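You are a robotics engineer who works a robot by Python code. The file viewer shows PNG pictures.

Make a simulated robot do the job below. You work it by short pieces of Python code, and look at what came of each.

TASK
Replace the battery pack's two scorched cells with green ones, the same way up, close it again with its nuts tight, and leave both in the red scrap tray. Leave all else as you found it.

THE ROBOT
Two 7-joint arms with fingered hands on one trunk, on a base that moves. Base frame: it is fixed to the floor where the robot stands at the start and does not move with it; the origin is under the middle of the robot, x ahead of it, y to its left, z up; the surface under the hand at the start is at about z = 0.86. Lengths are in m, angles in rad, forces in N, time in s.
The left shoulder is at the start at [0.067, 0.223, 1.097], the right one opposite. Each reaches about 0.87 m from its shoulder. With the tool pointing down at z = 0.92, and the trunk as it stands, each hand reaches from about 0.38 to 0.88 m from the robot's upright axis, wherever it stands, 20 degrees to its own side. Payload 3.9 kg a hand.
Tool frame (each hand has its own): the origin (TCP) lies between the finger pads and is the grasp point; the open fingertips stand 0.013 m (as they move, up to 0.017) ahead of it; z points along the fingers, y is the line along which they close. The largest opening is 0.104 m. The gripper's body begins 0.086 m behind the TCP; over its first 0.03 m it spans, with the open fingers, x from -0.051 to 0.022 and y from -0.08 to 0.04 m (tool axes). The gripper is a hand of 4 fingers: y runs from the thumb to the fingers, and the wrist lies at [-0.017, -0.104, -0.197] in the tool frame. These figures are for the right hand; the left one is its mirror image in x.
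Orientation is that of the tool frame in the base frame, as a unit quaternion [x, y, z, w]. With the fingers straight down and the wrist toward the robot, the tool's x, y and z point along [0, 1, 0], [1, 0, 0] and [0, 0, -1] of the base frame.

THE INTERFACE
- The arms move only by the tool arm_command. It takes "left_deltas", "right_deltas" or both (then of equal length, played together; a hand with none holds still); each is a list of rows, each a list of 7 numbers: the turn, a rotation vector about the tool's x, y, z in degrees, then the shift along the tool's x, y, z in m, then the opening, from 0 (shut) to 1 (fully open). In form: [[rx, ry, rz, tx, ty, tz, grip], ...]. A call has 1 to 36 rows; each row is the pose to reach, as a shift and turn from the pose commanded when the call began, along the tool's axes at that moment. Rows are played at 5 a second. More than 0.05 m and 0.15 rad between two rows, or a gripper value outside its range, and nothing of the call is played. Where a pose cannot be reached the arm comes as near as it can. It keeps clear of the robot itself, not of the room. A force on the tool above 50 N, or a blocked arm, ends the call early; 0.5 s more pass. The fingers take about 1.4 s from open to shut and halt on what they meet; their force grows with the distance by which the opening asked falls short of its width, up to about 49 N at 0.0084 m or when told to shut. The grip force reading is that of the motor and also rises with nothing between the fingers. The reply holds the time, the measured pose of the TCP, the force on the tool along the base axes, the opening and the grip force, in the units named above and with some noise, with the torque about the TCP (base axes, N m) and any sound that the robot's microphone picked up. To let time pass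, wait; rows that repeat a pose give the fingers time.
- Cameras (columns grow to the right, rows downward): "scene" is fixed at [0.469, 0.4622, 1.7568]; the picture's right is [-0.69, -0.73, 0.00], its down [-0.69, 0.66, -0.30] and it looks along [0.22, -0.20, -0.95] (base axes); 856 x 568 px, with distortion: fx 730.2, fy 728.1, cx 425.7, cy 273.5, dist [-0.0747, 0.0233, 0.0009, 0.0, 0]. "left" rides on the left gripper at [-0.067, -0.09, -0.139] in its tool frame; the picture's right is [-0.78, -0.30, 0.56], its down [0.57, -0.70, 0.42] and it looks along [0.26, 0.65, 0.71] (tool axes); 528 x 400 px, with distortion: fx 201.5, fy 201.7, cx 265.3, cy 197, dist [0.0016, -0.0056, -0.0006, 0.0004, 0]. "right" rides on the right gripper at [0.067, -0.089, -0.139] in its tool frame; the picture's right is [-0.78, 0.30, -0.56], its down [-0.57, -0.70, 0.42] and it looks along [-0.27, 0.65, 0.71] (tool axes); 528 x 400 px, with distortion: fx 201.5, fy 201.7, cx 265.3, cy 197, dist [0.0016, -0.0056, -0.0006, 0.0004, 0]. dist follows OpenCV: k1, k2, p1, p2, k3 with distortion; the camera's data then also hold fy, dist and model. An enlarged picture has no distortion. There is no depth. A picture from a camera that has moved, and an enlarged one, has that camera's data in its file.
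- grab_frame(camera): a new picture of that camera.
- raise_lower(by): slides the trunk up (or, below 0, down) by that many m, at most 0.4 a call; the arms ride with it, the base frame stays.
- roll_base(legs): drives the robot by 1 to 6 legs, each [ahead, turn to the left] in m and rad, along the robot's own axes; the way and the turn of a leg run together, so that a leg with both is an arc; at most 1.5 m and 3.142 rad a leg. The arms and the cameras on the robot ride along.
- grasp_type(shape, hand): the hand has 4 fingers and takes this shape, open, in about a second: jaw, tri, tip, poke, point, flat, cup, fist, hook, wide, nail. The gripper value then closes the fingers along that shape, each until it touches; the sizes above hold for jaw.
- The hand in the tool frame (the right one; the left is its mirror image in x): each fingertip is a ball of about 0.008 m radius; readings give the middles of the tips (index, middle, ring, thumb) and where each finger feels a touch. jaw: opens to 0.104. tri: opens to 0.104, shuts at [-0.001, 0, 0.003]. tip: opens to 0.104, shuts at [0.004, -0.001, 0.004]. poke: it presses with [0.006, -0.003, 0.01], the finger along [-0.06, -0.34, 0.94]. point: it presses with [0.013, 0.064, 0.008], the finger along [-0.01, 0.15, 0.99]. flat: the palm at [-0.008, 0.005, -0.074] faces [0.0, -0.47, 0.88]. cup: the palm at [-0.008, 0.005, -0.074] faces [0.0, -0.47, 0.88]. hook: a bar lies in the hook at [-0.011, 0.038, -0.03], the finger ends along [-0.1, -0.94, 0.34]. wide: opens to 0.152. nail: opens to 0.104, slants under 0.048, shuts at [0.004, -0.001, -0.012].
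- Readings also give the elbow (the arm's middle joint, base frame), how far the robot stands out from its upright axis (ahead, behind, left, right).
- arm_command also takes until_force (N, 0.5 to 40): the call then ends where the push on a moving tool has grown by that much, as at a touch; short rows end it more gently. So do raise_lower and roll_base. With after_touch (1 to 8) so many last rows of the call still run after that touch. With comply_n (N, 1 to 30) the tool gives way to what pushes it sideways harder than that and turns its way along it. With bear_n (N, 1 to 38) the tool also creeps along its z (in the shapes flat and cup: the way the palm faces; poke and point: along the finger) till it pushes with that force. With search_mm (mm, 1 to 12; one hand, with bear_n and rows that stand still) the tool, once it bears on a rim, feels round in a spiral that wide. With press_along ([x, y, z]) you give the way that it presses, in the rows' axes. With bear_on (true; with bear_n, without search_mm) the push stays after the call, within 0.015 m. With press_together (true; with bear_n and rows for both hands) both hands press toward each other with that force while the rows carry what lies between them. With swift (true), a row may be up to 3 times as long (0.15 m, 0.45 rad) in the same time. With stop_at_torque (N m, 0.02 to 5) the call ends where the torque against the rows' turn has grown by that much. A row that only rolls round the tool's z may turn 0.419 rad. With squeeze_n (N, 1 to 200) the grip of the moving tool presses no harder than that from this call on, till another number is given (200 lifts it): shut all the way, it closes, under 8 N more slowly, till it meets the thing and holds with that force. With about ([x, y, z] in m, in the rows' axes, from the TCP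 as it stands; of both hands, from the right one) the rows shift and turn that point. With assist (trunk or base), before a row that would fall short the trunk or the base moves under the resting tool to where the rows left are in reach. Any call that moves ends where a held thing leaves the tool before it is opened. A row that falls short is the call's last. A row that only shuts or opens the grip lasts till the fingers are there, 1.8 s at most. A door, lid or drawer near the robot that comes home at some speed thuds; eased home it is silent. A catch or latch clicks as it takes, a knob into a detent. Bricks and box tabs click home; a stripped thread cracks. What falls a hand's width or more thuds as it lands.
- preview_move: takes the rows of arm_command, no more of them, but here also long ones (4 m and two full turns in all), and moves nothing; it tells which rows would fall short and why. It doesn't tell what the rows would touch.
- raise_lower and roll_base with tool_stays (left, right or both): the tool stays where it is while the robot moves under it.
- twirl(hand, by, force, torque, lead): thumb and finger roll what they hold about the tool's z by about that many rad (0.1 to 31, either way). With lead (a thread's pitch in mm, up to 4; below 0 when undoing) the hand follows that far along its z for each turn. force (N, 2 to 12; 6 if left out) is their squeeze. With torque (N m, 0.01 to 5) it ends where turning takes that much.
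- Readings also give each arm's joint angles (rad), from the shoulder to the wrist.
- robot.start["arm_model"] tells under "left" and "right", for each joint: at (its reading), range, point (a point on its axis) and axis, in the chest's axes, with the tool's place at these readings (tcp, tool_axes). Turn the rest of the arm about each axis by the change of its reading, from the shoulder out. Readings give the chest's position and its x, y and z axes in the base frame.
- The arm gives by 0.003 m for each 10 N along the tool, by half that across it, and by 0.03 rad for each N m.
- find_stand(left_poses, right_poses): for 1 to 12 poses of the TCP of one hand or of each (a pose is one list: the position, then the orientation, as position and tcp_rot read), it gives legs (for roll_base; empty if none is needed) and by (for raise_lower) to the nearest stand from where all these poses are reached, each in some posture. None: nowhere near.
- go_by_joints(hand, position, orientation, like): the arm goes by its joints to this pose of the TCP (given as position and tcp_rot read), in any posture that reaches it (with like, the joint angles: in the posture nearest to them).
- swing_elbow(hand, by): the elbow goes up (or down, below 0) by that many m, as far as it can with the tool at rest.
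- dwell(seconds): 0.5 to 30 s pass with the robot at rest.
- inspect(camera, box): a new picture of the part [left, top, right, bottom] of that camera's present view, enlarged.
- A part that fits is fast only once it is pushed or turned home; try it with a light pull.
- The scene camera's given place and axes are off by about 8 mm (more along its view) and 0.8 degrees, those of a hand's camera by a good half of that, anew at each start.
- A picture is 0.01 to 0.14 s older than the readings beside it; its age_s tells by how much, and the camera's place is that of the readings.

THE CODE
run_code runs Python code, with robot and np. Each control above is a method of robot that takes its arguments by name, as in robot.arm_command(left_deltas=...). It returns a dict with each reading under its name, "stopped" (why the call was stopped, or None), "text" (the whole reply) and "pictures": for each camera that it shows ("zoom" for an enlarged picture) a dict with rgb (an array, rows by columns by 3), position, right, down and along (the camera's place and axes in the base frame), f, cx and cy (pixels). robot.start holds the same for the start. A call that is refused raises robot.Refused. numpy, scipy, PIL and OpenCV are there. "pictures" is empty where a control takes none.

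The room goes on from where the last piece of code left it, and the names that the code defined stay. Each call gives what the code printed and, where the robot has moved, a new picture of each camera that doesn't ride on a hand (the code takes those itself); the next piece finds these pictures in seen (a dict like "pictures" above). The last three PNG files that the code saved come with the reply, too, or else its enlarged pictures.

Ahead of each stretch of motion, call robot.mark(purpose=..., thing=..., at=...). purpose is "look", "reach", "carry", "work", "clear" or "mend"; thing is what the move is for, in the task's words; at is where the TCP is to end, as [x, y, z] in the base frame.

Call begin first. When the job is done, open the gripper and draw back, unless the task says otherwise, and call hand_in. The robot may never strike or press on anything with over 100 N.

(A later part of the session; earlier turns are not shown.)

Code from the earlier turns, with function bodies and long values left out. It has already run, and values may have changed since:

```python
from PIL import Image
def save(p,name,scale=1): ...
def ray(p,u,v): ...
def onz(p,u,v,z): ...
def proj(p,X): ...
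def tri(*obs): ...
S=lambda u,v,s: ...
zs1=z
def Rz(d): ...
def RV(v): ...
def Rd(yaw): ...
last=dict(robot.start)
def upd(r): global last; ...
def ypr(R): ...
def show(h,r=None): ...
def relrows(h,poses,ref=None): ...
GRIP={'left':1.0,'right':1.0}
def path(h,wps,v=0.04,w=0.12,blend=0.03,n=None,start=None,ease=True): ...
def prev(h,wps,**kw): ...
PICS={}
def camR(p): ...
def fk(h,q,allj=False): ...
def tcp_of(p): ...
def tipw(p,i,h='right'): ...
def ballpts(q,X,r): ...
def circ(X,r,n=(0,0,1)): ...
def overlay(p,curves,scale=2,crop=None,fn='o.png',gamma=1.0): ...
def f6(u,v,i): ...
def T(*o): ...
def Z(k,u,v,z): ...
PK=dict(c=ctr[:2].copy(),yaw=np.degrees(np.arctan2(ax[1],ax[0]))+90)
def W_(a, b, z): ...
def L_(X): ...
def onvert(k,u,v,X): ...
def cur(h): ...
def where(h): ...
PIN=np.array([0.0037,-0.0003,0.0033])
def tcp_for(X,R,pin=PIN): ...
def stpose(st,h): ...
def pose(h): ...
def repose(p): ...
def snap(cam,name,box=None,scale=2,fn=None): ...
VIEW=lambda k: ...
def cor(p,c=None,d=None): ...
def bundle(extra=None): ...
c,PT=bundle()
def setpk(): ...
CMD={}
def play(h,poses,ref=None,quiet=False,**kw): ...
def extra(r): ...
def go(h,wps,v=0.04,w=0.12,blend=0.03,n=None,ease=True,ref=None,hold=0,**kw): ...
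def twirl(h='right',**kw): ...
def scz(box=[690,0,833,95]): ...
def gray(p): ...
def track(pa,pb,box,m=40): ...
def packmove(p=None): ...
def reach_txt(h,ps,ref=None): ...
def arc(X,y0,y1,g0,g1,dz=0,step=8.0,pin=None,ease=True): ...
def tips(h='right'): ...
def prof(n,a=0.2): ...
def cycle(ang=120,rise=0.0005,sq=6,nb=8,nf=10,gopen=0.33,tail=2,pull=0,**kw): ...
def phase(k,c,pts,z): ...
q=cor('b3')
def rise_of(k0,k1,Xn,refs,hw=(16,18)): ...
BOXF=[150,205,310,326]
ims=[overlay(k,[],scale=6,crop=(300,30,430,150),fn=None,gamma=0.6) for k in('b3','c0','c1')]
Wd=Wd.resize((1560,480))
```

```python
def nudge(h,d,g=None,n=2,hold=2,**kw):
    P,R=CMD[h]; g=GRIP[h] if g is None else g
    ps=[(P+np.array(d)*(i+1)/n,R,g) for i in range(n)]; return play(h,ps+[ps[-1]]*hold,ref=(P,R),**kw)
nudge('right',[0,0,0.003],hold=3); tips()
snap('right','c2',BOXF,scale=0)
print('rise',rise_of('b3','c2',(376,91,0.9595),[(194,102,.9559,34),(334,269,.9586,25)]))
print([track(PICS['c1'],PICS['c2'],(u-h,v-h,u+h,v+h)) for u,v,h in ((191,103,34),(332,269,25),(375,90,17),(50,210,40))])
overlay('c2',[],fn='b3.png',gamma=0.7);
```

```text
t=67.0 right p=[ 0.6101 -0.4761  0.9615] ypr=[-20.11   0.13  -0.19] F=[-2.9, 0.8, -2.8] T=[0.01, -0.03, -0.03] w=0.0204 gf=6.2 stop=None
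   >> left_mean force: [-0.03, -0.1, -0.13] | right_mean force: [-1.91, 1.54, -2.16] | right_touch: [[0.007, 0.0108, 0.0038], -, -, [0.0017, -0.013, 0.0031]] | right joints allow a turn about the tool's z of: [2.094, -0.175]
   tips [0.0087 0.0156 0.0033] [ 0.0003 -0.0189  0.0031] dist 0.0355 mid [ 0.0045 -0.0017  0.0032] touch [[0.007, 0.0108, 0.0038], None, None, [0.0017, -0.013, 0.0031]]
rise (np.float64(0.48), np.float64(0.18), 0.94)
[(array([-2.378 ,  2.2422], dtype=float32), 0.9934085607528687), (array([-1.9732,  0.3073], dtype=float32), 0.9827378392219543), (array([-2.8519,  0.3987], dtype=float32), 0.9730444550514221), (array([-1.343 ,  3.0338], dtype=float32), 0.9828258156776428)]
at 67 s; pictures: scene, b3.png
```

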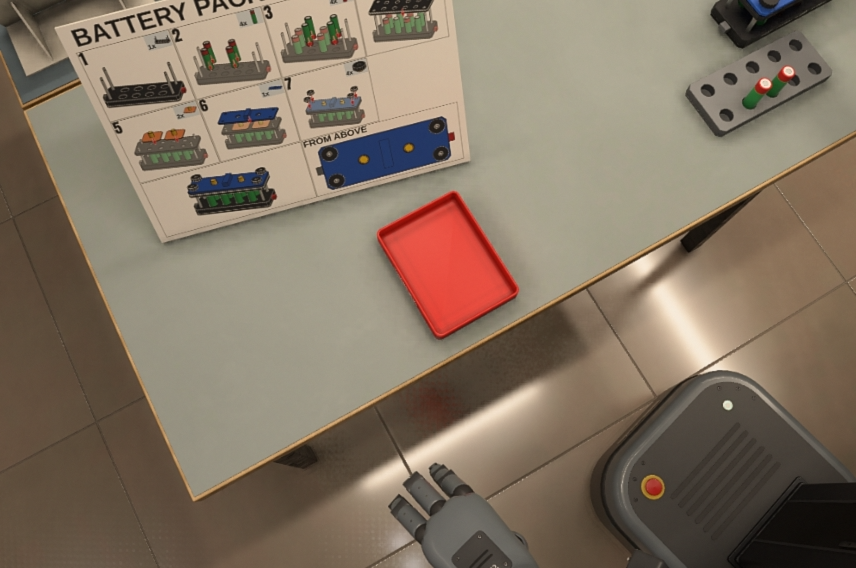

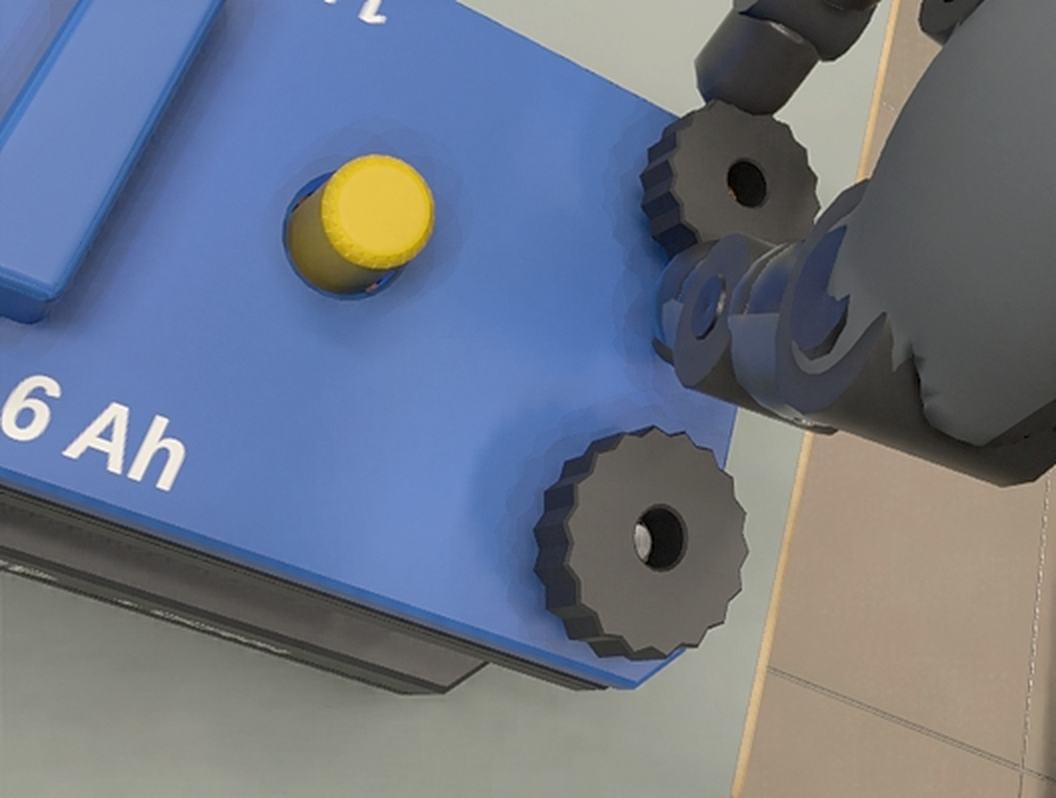

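```python
def cycle(ang=130,rise=0.00036,sq=6,nb=7,nf=9,gopen=0.33,tail=0,back=None,shift=(0,0,0),quiet=False,**kw):
    """ang>0: undo (wind back first, about the pinch); ang<0: do up. shift (base axes) is made while open."""
    back=ang if back is None else back; P,R=CMD['right']; s=R.T@np.array(shift,float)
    rows=[[0,0,0,*map(float,s),gopen]]
    rows+=[[0,0,float(back*t),*map(float,s),gopen] for t in prof(nb)]
    s2=[float(s[0]),float(s[1]),float(s[2]-rise)]
    rows+=[[0,0,float(back),*s2,gopen*0.78],[0,0,float(back),*s2,0.0]]
    rows+=[[0,0,float(back-ang*t),*s2,0.0] for t in prof(nf)]
    rows+=[rows[-1]]*tail
    ab=np.array([PIN[0],PIN[1],0.0])
    r=upd(robot.arm_command(right_deltas=rows,about=list(map(float,ab)),squeeze_n=sq,**kw)); GRIP['right']=0.0
    R2=R@RV([0,0,back-ang]); CMD['right']=(P+R@ab+R@np.array(s2)-R2@ab,R2)
    show('right'); 
    if not quiet: print('   mean',r.get('right_mean force'),end=''); tips()
    return r
ims=[]
for i in range(3):
    cycle(back=125 if i==0 else 130,shift=(0,0,-0.002) if i==0 else (0,0,0))
    snap('right',f'd{i}',BOXF,scale=0)
    print('rise',rise_of('b3',f'd{i}',(376,91,0.9595),[(194,102,.9559,34),(334,269,.9586,25)]))
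    ims.append(overlay(f'd{i}',[],scale=4,crop=(300,30,430,150),fn=None,gamma=0.6))
def strip(ims,fn='o.png'):
    Wd=Image.new('RGB',(sum(i.width for i in ims),max(i.height for i in ims)));x=0
    for im in ims: Wd.paste(im,(x,0));x+=im.width
    Wd.save(fn)
strip(ims); overlay('d2',[],fn='b3.png',gamma=0.7); packmove();
```

```text
t=72.2 right p=[ 0.6103 -0.4773  0.9623] ypr=[-15.02  -0.02  -0.16] F=[-0.8, -1.1, -0.5] T=[0.02, 0.02, -0.04] w=0.0218 gf=6.1 stop=None
   mean None   tips [0.0087 0.0156 0.0033] [-0.0011 -0.0186  0.0029] dist 0.0356 mid [ 0.0038 -0.0015  0.0031] touch [[0.0082, 0.0102, 0.0041], None, None, [-0.0002, -0.0129, 0.0034]]
rise (np.float64(0.92), np.float64(0.23), 0.94)
t=78.9 right p=[ 0.61   -0.4771  0.9626] ypr=[-14.95   0.07  -0.09] F=[-0.4, -2.4, 0.5] T=[-0.01, 0.01, -0.02] w=0.0229 gf=6.2 stop=None
   mean None   tips [0.0082 0.0169 0.004 ] [ 0.0005 -0.0193  0.0035] dist 0.037 mid [ 0.0044 -0.0012  0.0037] touch [[0.0082, 0.0111, 0.0043], None, None, [0.0003, -0.0122, 0.0031]]
rise (np.float64(1.19), np.float64(0.33), 0.92)
t=85.2 right p=[ 0.6099 -0.4783  0.9646] ypr=[-15.02  -0.09  -0.07] F=[-1.4, -2.5, 1.0] T=[-0.04, -0.01, -0.01] w=0.0239 gf=5.7 stop=None
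   mean None   tips [0.0082 0.0169 0.004 ] [-0.0003 -0.0198  0.0015] dist 0.0378 mid [ 0.004  -0.0015  0.0027] touch [[0.0075, 0.0113, 0.0035], None, None, [0.0, -0.0117, 0.0038]]
rise (np.float64(1.83), np.float64(0.31), 0.92)
  pack tab [-0.2  -0.01] mm 0.99;  pack corner [-0.19 -0.33] mm 0.99;  pack label [ 0.69 -0.55] mm 0.98;
at 85 s; pictures: scene, o.png, b3.png
```

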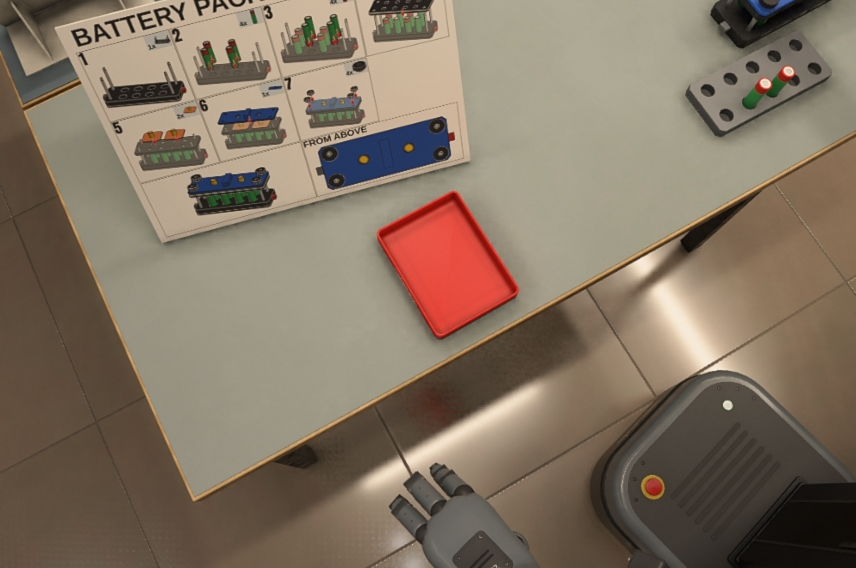

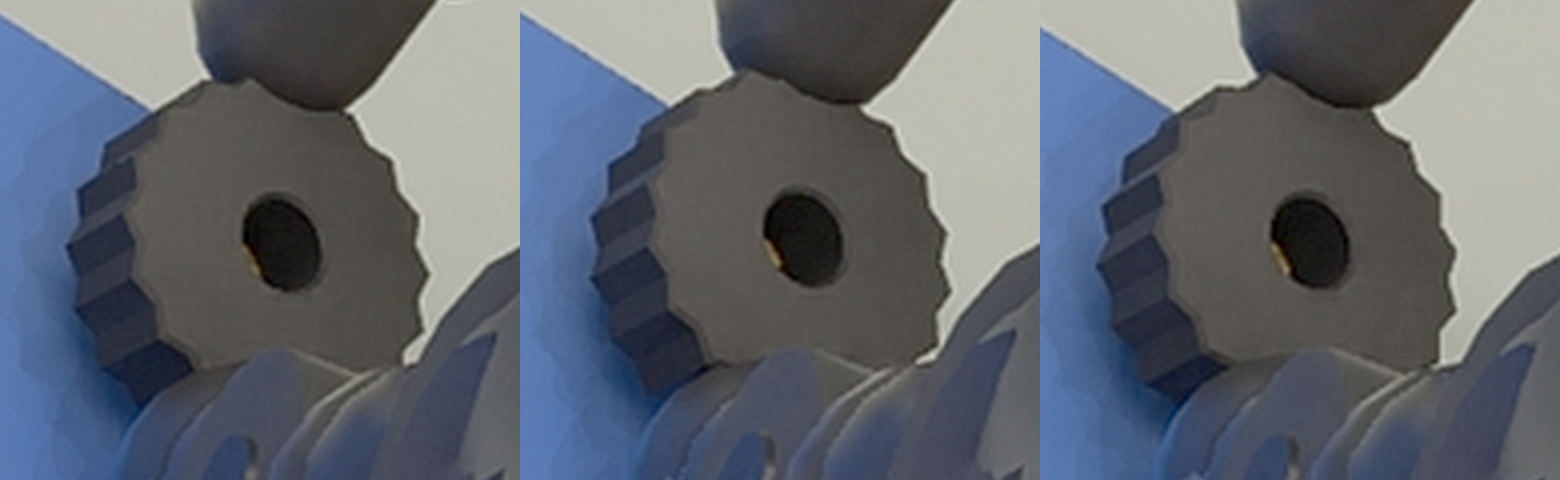

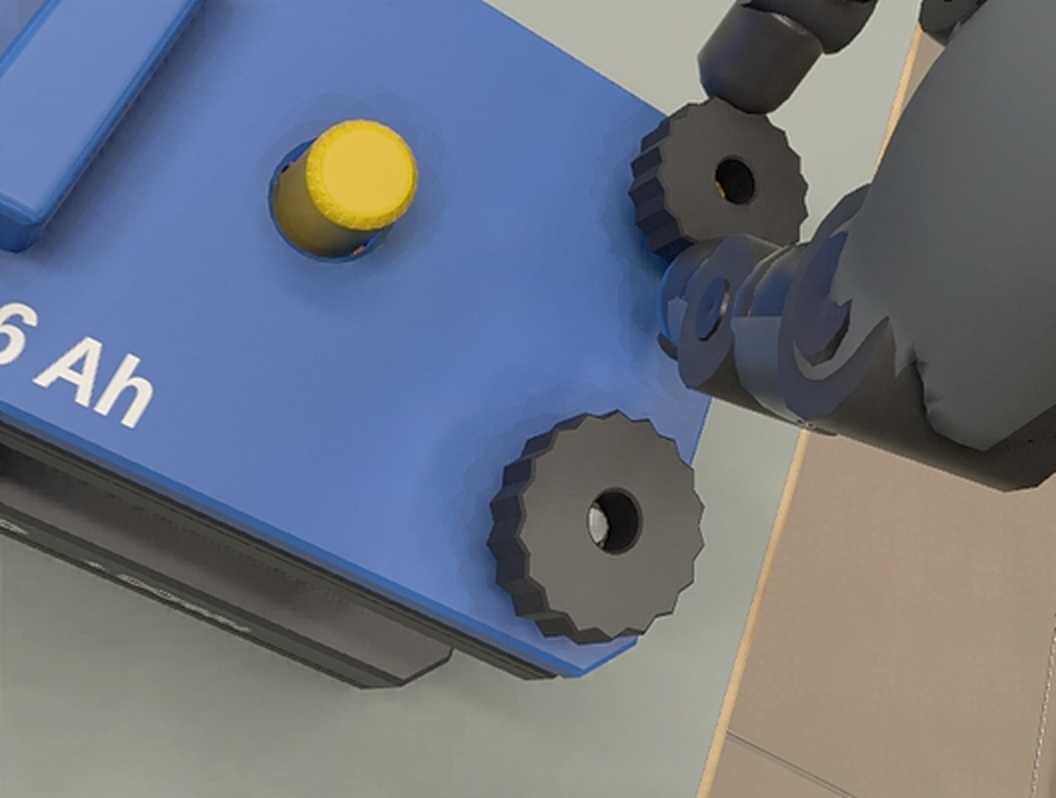

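```python
def cycle(ang=130,rise=0.00036,sq=6,nb=7,nf=9,gopen=0.33,tail=0,pull=0.0,back=None,shift=(0,0,0),quiet=False,**kw):
    """ang>0: undo (wind back first, about the pinch); ang<0: do up. shift (base axes) is made while open."""
    back=ang if back is None else back; P,R=CMD['right']; s=R.T@np.array(shift,float)
    rows=[[0,0,0,0,0,0,gopen]]
    if np.linalg.norm(s)>0: rows+=[[0,0,float(np.sign(back)*4),*map(float,s),gopen]]
    a0=rows[-1][2]
    rows+=[[0,0,float(a0+(back-a0)*t),*map(float,s),gopen] for t in prof(nb)]
    s2=[float(s[0]),float(s[1]),float(s[2]-rise)]
    rows+=[[0,0,float(back),*s2,gopen*0.78],[0,0,float(back),*s2,0.0]]
    rows+=[[0,0,float(back-ang*t),*s2,0.0] for t in prof(nf)]
    s3=[s2[0],s2[1],s2[2]-pull]
    if pull: rows[-1][3:6]=s3
    rows+=[rows[-1]]*tail
    ab=np.array([PIN[0],PIN[1],0.0])
    r=upd(robot.arm_command(right_deltas=rows,about=list(map(float,ab)),squeeze_n=sq,**kw)); GRIP['right']=0.0
    R2=R@RV([0,0,back-ang]); CMD['right']=(P+R@ab+R@np.array(s3)-R2@ab,R2)
    show('right'); 
    if not quiet: print('   mean',r.get('right_mean force'),end=''); tips()
    return r
REF=[(181,87,.9559,34),(307,260,.9586,25)]
ims=[];pl_=0
for i in range(4):
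    cycle(shift=(-0.001,0.0005,-0.002) if i==0 else (0,0,-0.0025),pull=0.0025,tail=3)
    snap('right',f'e{i}',BOXF,scale=0)
    rs=rise_of('d2',f'e{i}',(367,90,0.9613),REF); print('rise',rs)
    ims.append(overlay(f'e{i}',[],scale=3,crop=(300,30,430,150),fn=None,gamma=0.6))
    if rs[0]>0.36*(i+1)+1.3 or last['stopped']: break
strip(ims); overlay(f'e{i}',[],fn='b3.png',gamma=0.7); packmove();
```

```text
t=92.1 right p=[ 0.6091 -0.4777  0.9629] ypr=[-15.11   0.14  -0.18] F=[0.8, -2.7, -3.1] T=[0.02, 0.01, -0.04] w=0.0218 gf=5.7 stop=None
   mean [0.02, -2.1, -3.05]   tips [0.0079 0.0184 0.0038] [-0.0008 -0.0176  0.0024] dist 0.0371 mid [0.0036 0.0004 0.0031] touch [[0.0079, 0.0119, 0.0044], None, None, [0.0, -0.0115, 0.0031]]
rise (np.float64(-0.06), np.float64(0.04), 0.97)
t=99.3 right p=[ 0.6091 -0.4776  0.9639] ypr=[-15.11   0.     0.  ] F=[1.2, -2.4, -1.8] T=[0.0, 0.03, -0.03] w=0.0205 gf=5.6 stop=None
   mean [0.56, -1.96, -2.11]   tips [0.0079 0.0166 0.0047] [-0.0007 -0.0186  0.0027] dist 0.0363 mid [ 0.0036 -0.001   0.0037] touch [[0.0086, 0.0106, 0.0045], None, None, [0.0005, -0.0123, 0.0035]]
rise (np.float64(0.6), np.float64(0.01), 0.96)
t=106.2 right p=[ 0.6084 -0.4775  0.9648] ypr=[-14.86  -0.11  -0.23] F=[1.1, -2.0, -3.3] T=[-0.04, 0.03, -0.05] w=0.0229 gf=6.0 stop=None
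   mean [1.26, -2.58, -3.07]   tips [0.0078 0.017  0.0043] [-0.0002 -0.0186  0.002 ] dist 0.0366 mid [ 0.0038 -0.0008  0.0032] touch [[0.0084, 0.0122, 0.0043], None, None, [0.0009, -0.0131, 0.004]]
rise (np.float64(0.96), np.float64(0.06), 0.97)
t=112.8 right p=[ 0.6091 -0.4784  0.9655] ypr=[-14.79  -0.16   0.02] F=[0.7, -2.6, -2.2] T=[-0.03, 0.02, 0.03] w=0.0208 gf=6.0 stop=None
   mean [0.44, -3.0, -2.52]   tips [0.0078 0.017  0.0043] [ 0.0001 -0.0194  0.0015] dist 0.0373 mid [ 0.0039 -0.0012  0.0029] touch [[0.0083, 0.0107, 0.0036], None, None, [0.0004, -0.0123, 0.0023]]
rise (np.float64(1.51), np.float64(0.01), 0.97)
  pack tab [-0.27  0.07] mm 0.99;  pack corner [-0.19 -0.22] mm 1.0;  pack label [ 0.7  -0.54] mm 0.98;
at 113 s; pictures: scene, o.png, b3.png
```

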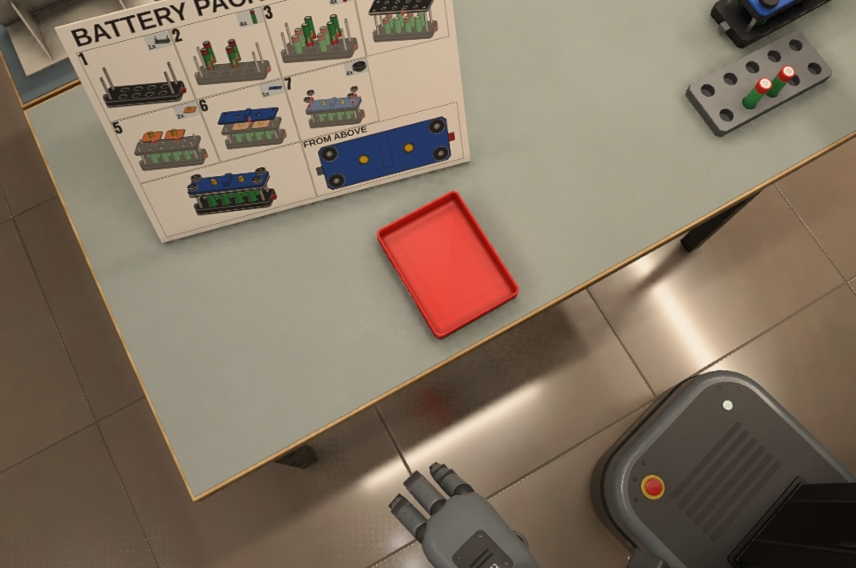

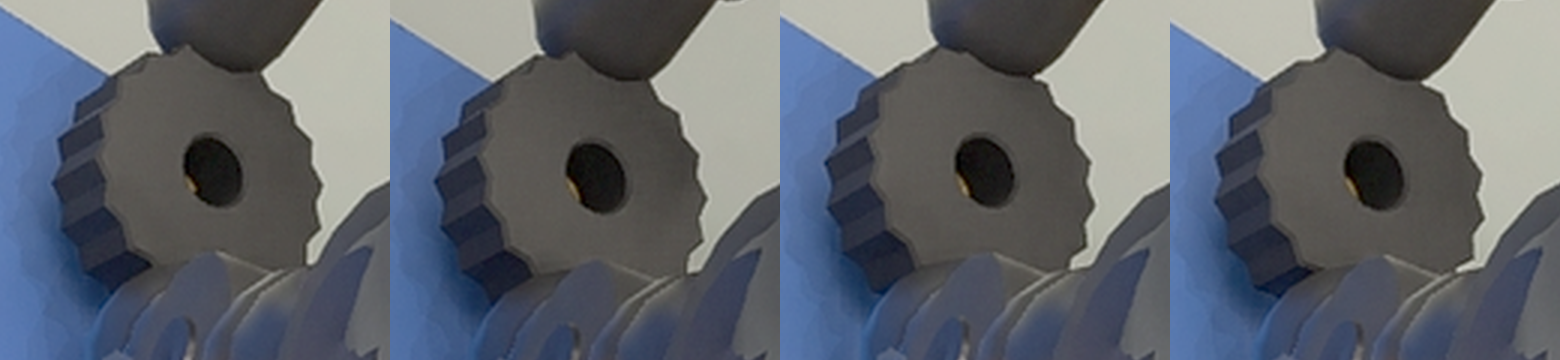

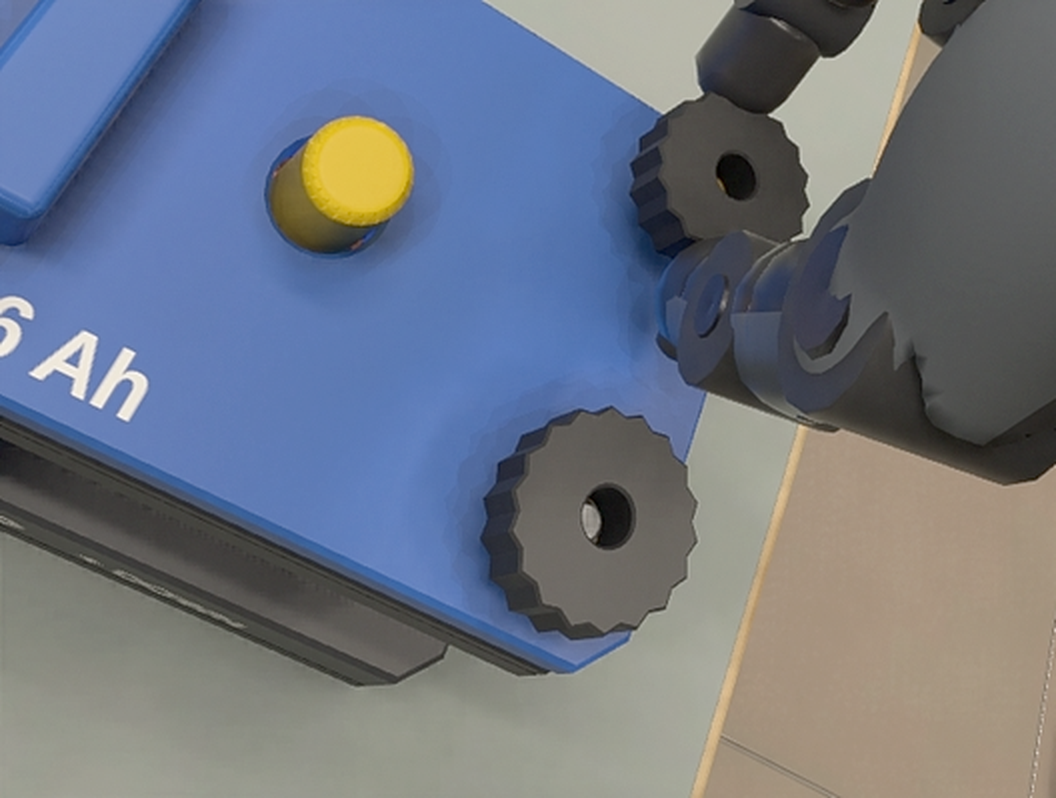

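```python
NSTK={'FR':1482}
def undo_more(name,n,pull=0.0025,refpic=None,first_shift=None):
    for i in range(n):
        F=np.array(last.get('right_mean force') or [0,0,0]); sh=np.array([F[0]*0.0004,F[1]*0.0004,-pull])
        sh[:2]=np.clip(sh[:2],-0.0012,0.0012)
        if i==0 and first_shift is not None: sh=sh+first_shift
        r=cycle(shift=sh,pull=pull,tail=3); NSTK[name]+=130
        F=r.get('right_mean force')
        if r['stopped'] or F is None or F[2]>-1.0: print('check!',NSTK[name]); break
undo_more('FR',5,first_shift=np.array([0,0,-0.001]))
snap('right','e9',BOXF,scale=0); print(NSTK,'rise',rise_of('d2','e9',(367,90,0.9613),REF))
overlay('e9',[],fn='b3.png',gamma=0.7); packmove();
```

```text
t=119.2 right p=[ 0.6096 -0.4776  0.9651] ypr=[-15.28   0.05  -0.25] F=[1.8, -0.9, -2.0] T=[0.01, -0.01, 0.02] w=0.0221 gf=6.1 stop=None
   mean [1.34, -1.22, -1.81]   tips [0.0085 0.0188 0.0041] [ 0.     -0.0183  0.0037] dist 0.0381 mid [0.0043 0.0003 0.0039] touch [[0.0082, 0.012, 0.004], None, None, [0.0002, -0.0123, 0.003]]
t=125.5 right p=[ 0.6092 -0.4787  0.9637] ypr=[-15.11   0.02   0.16] F=[-0.1, 1.2, -2.3] T=[-0.01, 0.01, -0.01] w=0.0247 gf=6.0 stop=None
   mean [0.57, 1.38, -2.6]   tips [0.0085 0.0174 0.004 ] [ 0.0001 -0.02    0.002 ] dist 0.0384 mid [ 0.0043 -0.0013  0.003 ] touch [[0.008, 0.0108, 0.0043], None, None, [-0.0003, -0.0134, 0.0016]]
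t=132.0 right p=[ 0.6084 -0.4773  0.9664] ypr=[-15.11   0.02   0.16] F=[-0.2, 0.5, -0.3] T=[0.02, 0.03, 0.01] w=0.0255 gf=6.0 stop=None
   mean [-0.18, 0.03, -0.05]   tips [0.0078 0.0183 0.0029] [-0.0004 -0.0182  0.0016] dist 0.0374 mid [0.0037 0.     0.0022] touch [[0.0079, 0.0124, 0.0029], None, None, [-0.0003, -0.0115, 0.0026]]
check! 1872
{'FR': 1872} rise (np.float64(5.55), np.float64(0.01), 0.96)
  pack tab [-0.27  0.09] mm 0.99;  pack corner [-0.2  -0.22] mm 1.0;  pack label [ 0.67 -0.55] mm 0.98;
at 132 s; pictures: scene, b3.png
```

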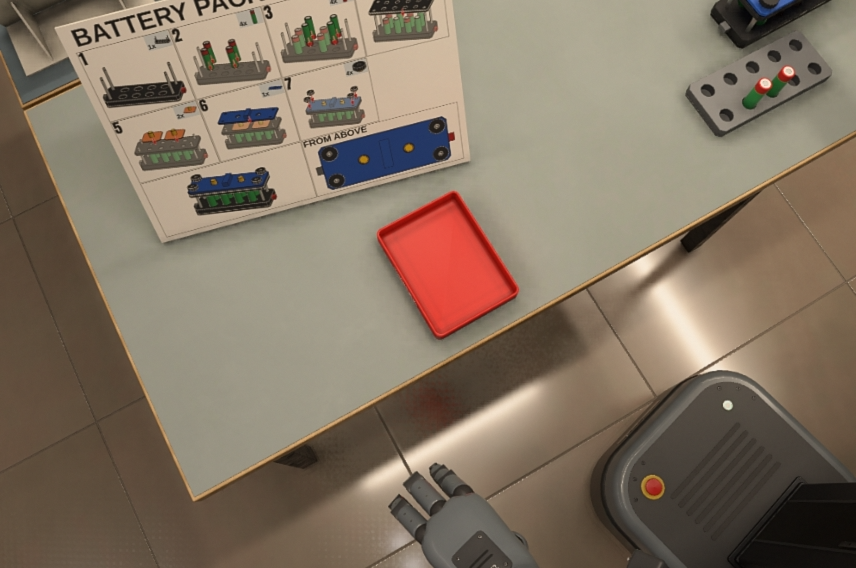

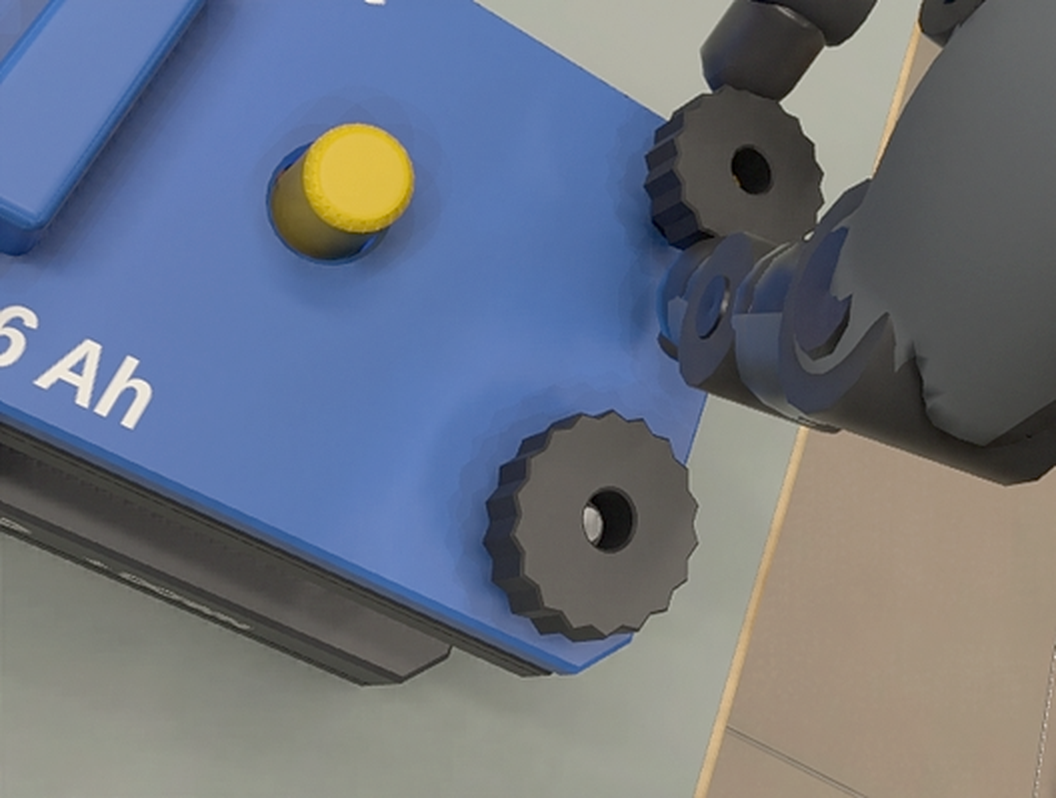

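```python
ZT=0.8655
print([L_(Z('a2',u,v,ZT)) for u,v in((385,172),(585,795))], [L_(Z('a1r',u,v,0.879)) for u,v in((272,180),(1008,332),(1022,355),(958,662))])
SPOT={'FR':(0.055,0.125),'NR':(-0.005,0.125),'FL':(-0.065,0.125),'NL':(-0.125,0.125)}
YS=-40; OFFPOSE={'FR':(pose('right'),CMD['right'])}
def setdown_nut(name):
    Rs=Rd(YS); Xt=tcp_for(W_(*SPOT[name],ZT+0.0115),Rs)
    robot.mark(purpose='carry',thing=f'nut {name}',at=list(map(float,Xt)))
    P,R=CMD['right']
    up=P+[0,0,0.016]
    ps=path('right',[(up,R,0.0)],n=3,start=(P,R),ease=False)
    ps+=path('right',[(up+[0,0,0.02],R,0),([*Xt[:2],up[2]+0.012],Rs,0),(Xt+[0,0,0.010],Rs,0.0)],v=0.035,blend=0.02,start=(up,R))
    play('right',ps,ref=(P,R)); tips()
    return Xt,Rs
Xt,Rs=setdown_nut('FR')
snap('right','f0',[200,180,332,280],scale=0);overlay('f0',[],fn='b3.png',gamma=0.7); print(Xt)
```

```text
[array([0.1641, 0.3599, 0.8655]), array([ 0.1514, -0.2283,  0.8655])] [array([-0.2032, -0.0529,  0.879 ]), array([-0.0118, -0.0569,  0.879 ]), array([-0.0061, -0.0626,  0.879 ]), array([-0.0134, -0.1398,  0.879 ])]
t=135.0 right p=[ 0.7117 -0.4755  0.8919] ypr=[-40.05   0.     0.  ] F=[0.3, 0.0, 0.0] T=[0.0, 0.0, -0.02] w=0.0238 gf=3.3 stop=None
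   >> right_touch: [[0.0081, 0.0111, 0.004], -, -, [0.001, -0.0131, 0.0026]] | right joints allow a turn about the tool's z of: [0.873, -0.349]
   tips [0.0082 0.0182 0.0041] [ 0.0008 -0.02    0.0023] dist 0.039 mid [ 0.0045 -0.0009  0.0032] touch [[0.0081, 0.0111, 0.004], None, None, [0.001, -0.0131, 0.0026]]
[ 0.7103 -0.4749  0.8803]
at 135 s; pictures: scene, b3.png
```

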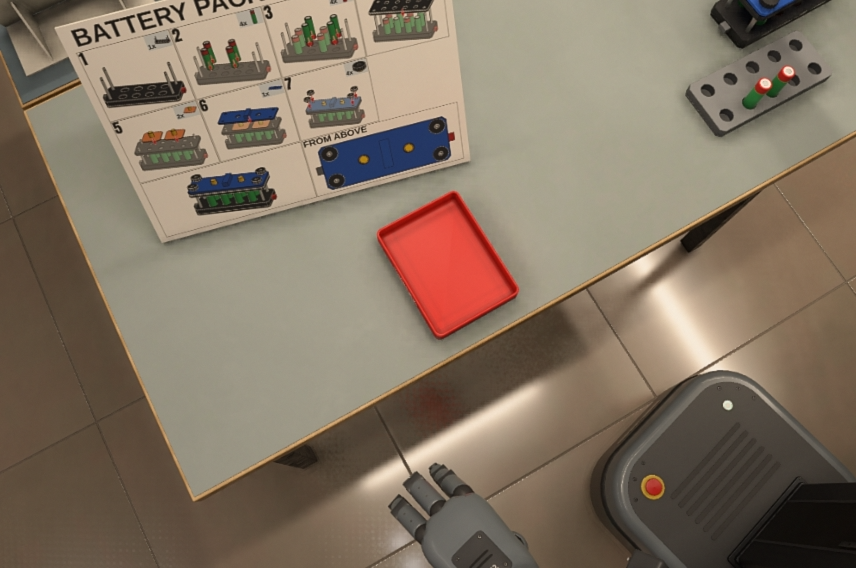

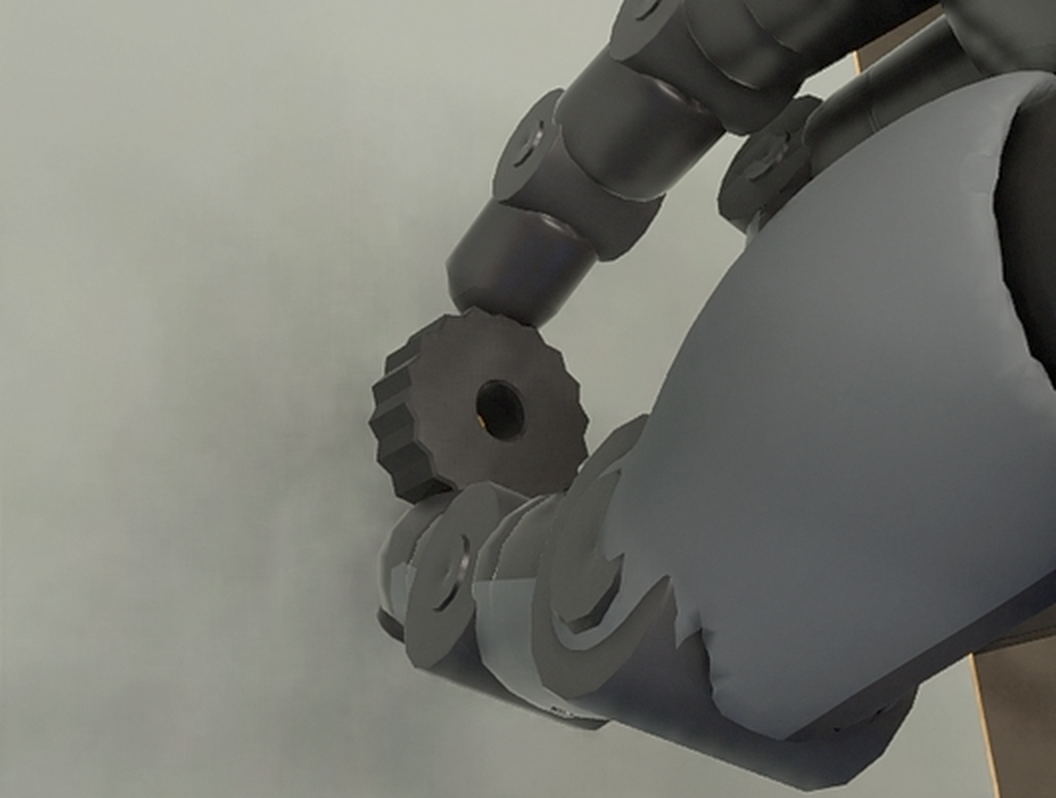

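```python
def descend(h,ztarget,step=0.002,f=1.5,g=None,xy=None,R=None,hold=1,ref=None,**kw):
    P,Rr=ref or pose(h); R=Rr if R is None else R; g=GRIP[h] if g is None else g
    n=max(1,int(np.ceil(abs(P[2]-ztarget)/step))); xy=P[:2] if xy is None else np.array(xy)
    ps=[(np.array([*xy,P[2]+(ztarget-P[2])*(i+1)/n]),R,g) for i in range(n)]
    r=play(h,ps+[ps[-1]]*hold,ref=(P,Rr),until_force=f,**kw)
    if r['stopped']: CMD[h]=pose(h)
    return r
descend('right',0.876,step=0.002); tips()
snap('right','f1',[200,180,332,280],scale=0);overlay('f1',[],fn='b3.png',gamma=0.7);
```

```text
t=137.2 right p=[ 0.712  -0.4747  0.8755] ypr=[-40.05   0.     0.  ] F=[0.0, 0.1, 0.7] T=[0.01, 0.03, 0.0] w=0.0237 gf=4.0 stop=None
   >> right_touch: [[0.0086, 0.0119, 0.0033], -, -, [0.0001, -0.0115, 0.0031]] | right joints allow a turn about the tool's z of: [0.873, -0.349]
   tips [0.0082 0.0182 0.0041] [ 0.0005 -0.0194  0.0034] dist 0.0384 mid [ 0.0044 -0.0006  0.0037] touch [[0.0086, 0.0119, 0.0033], None, None, [0.0001, -0.0115, 0.0031]]
at 137 s; pictures: scene, b3.png
```

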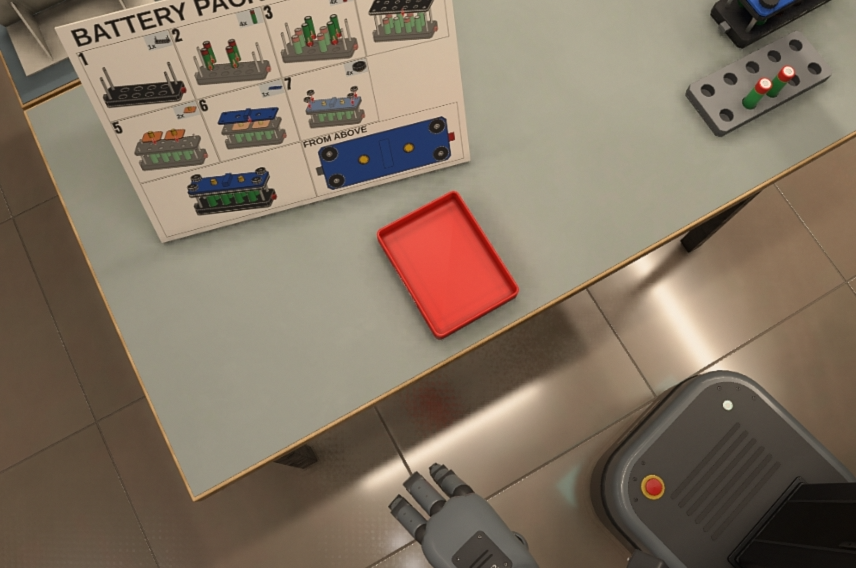

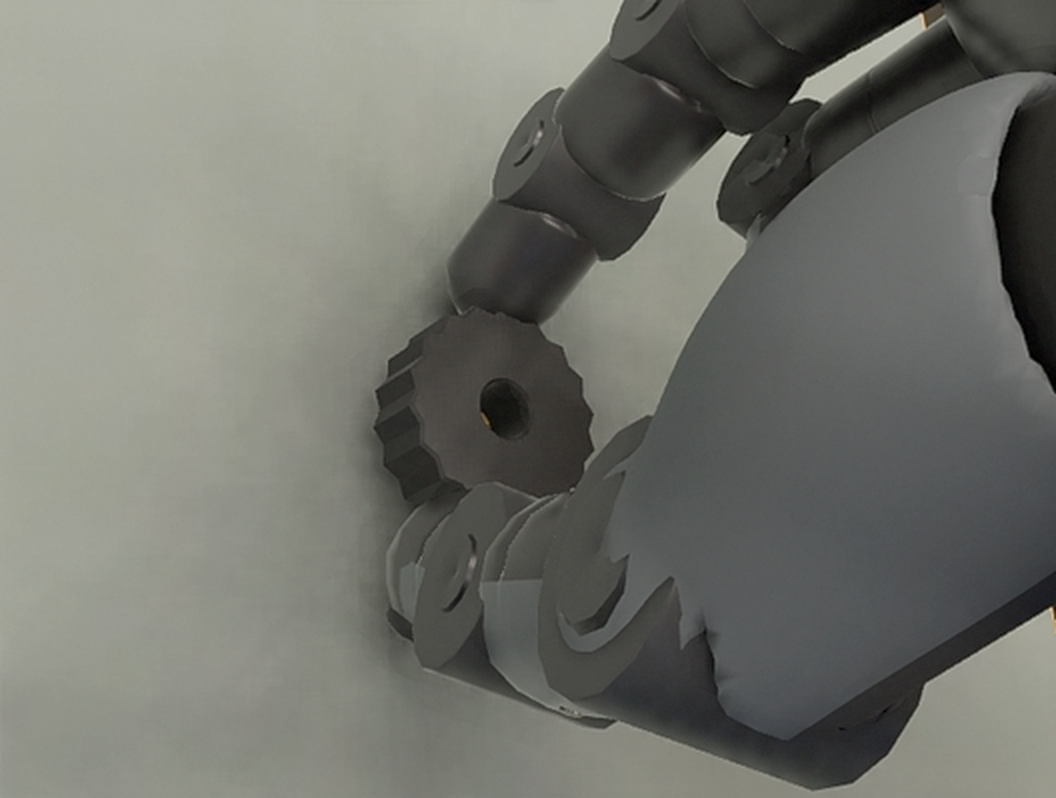

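```python
descend('right',0.8735,step=0.001,hold=3); tips()
snap('right','f2',[200,180,332,280],scale=0);overlay('f2',[],fn='b3.png',gamma=0.7);
```

```text
t=138.4 right p=[ 0.7126 -0.4764  0.8748] ypr=[-40.05   0.     0.  ] F=[-0.2, -0.3, 1.7] T=[0.01, -0.01, 0.04] w=0.0236 gf=4.7 stop=stopped in row 4 (right hand): the force on the tool changed by as much as was asked; the commanded pose now lies on the row's line, as far along as the tool got
   >> left_mean force: [0.38, 1.19, -0.12] | right_mean force: [0.54, 0.01, 2.98] | right_touch: [[0.0073, 0.011, 0.0035], -, -, [-0.0005, -0.0116, 0.003]] | right joints allow a turn about the tool's z of: [0.873, -0.349] | stopped in row 4 (right hand): the force on the tool changed by as much as was asked; the commanded pose now lies on the row's line, as far along as the tool got
   tips [0.0082 0.0182 0.0041] [ 0.0005 -0.0194  0.0034] dist 0.0384 mid [ 0.0044 -0.0006  0.0037] touch [[0.0073, 0.011, 0.0035], None, None, [-0.0005, -0.0116, 0.003]]
at 138 s; pictures: scene, b3.png
```

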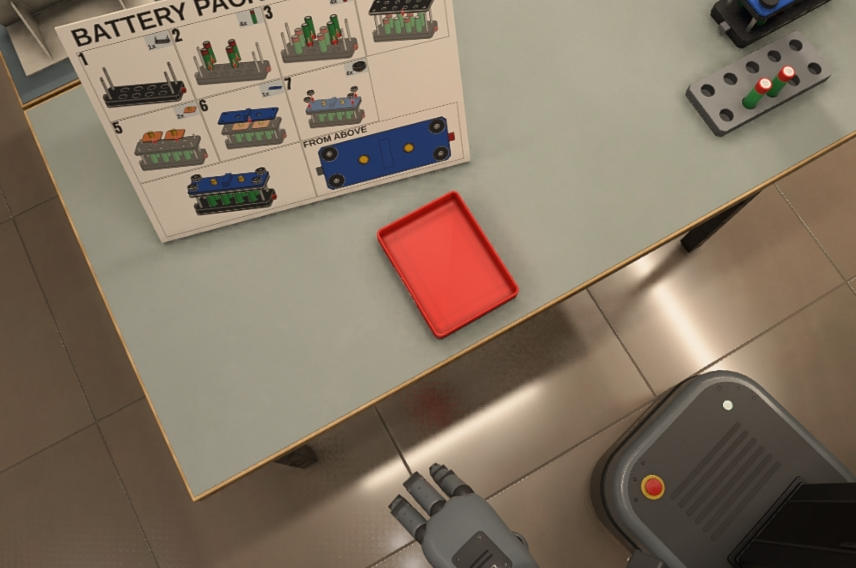

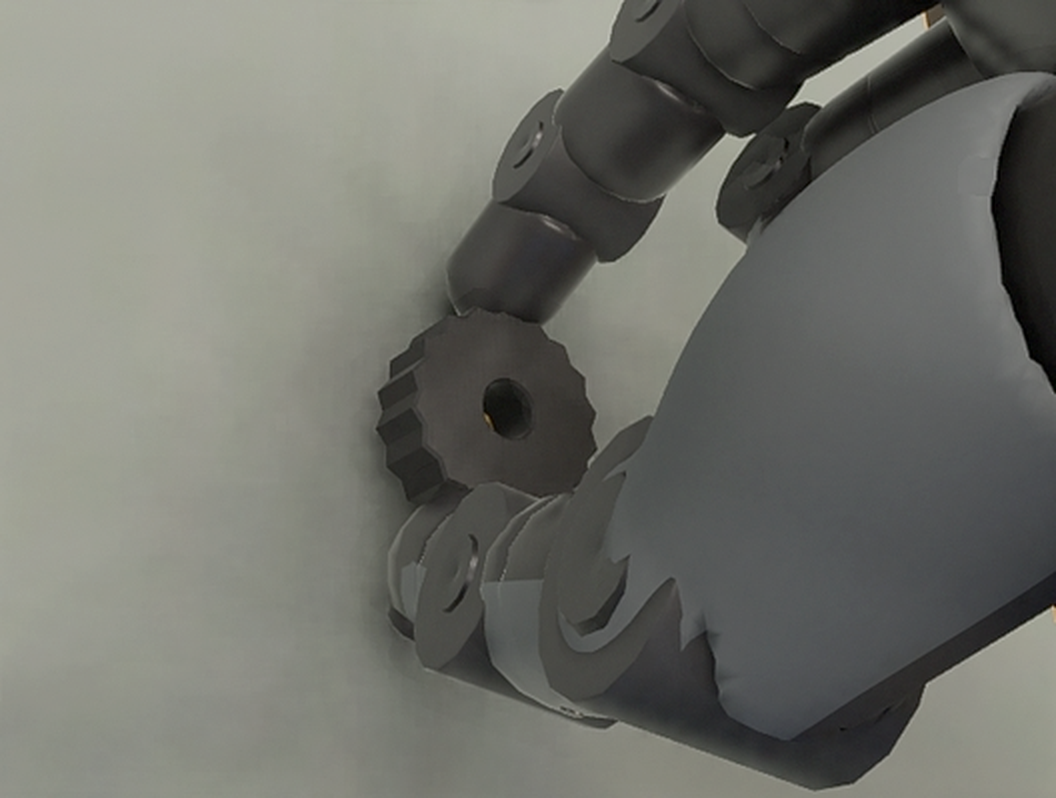

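```python
ZT=0.863
PK0=dict(PK); PT0={k:v.copy() for k,v in PT.items()}
PATCH=[((160,125,255,225),0.878),((255,235,350,305),0.868),((615,55,710,120),0.872),((410,170,500,235),0.872),((505,110,610,185),0.872),((715,0,815,70),0.872),((115,30,200,125),0.872),((315,165,375,215),0.881)]
def packfit(verbose=True):
    p=scz();A=[];B=[];w=[]
    for box,z in PATCH:
        d,mx=track(zs1,p,box);u=np.array([(box[0]+box[2])/2,(box[1]+box[3])/2])
        if mx>0.9: A.append(onz(zs1,*u,z)[:2]);B.append(onz(p,*(u+d),z)[:2])
    A=np.array(A);B=np.array(B)
    # the scene camera's offset: tie its near left post foot to the hand camera's
    off=PT0['NL'][:2]-onz(zs1,*S(442,251,1.3),0.881)[:2]; A=A+off;B=B+off
    a=A-A.mean(0);b=B-B.mean(0);th=np.arctan2((a[:,0]*b[:,1]-a[:,1]*b[:,0]).sum(),(a*b).sum())
    R2=Rz(np.degrees(th))[:2,:2];f=lambda x:R2@(x-A.mean(0))+B.mean(0)
    e=np.abs(np.array([f(x) for x in A])-B).max()
    PK.update(c=f(PK0['c']),yaw=PK0['yaw']+np.degrees(th))
    for n in('NL','FL','NR','FR','k1','k2'): PT[n]=np.array([*f(PT0[n][:2]),PT0[n][2]])
    if verbose: print('  pack shift mm',np.round((PK['c']-PK0['c'])*1000,2),'turn',round(np.degrees(th),2),'n',len(A),'err',round(e*1000,2))
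packfit()
NUTAT={}
def release_and_go(prev,name,y0=-145):
    P,R=pose('right'); NUTAT[prev]=(P.copy(),R.copy(),np.array(last['right_fingertips']))
    robot.mark(purpose='clear',thing=f'nut {prev}',at=list(map(float,P+[0,0,0.03])))
    ps=[(P,R,0.36),(P+[0,0,0.008],R,0.36),(P+[0,0,0.03],R,0.36)]
    play('right',ps,ref=(P,R),quiet=True)
    snap('right','tbl'+prev,[180,200,312,300],scale=0)
    if name is None: return
    Xn=PT[name]-[0,0,0.003]; Rg=Rd(y0); Pg=tcp_for(Xn,Rg)
    robot.mark(purpose='reach',thing=f'nut {name}',at=list(map(float,Pg)))
    P1,R1=pose('right'); Rm=Rd(ypr(R1)[0]-25)
    go('right',[([*P1[:2],0.995],Rm,0.36),([*Pg[:2],0.992],Rd(y0+12),0.38),(Pg+[0,0,0.019],Rg,0.38)],v=0.04,w=0.135,blend=0.02,hold=1)
    return Xn
Xn=release_and_go('FR','NR')
snap('right','g0',[170,190,302,290],scale=0);q=cor('g0');overlay('g0',[(q,circ(PT['NR'],r),'red') for r in(0.0125,0.0037)]+[(q,circ(PT['FR']-[0,0,.005],0.003),'red')],fn='b3.png',gamma=0.7);
q=cor('tblFR');P,R,tp=NUTAT['FR'];Xp=P+R@((tp[0]+tp[3])/2);Xp[2]=ZT+0.0145
overlay('tblFR',[(q,circ(Xp,r),'red') for r in(0.0125,0.0037)],fn='b2.png',gamma=0.7);
```

```text
pack shift mm [0.59 0.47] turn 0.3 n 8 err 4.19
t=144.0 right p=[ 0.5607 -0.4601  0.9779] ypr=[-145.03    0.05    0.1 ] F=[0.0, -0.7, -0.6] T=[-0.03, 0.0, 0.03] w=0.039 gf=0.0 stop=None
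   >> right joints allow a turn about the tool's z of: [0.349, -2.269]
at 144 s; pictures: scene, b3.png, b2.png
```

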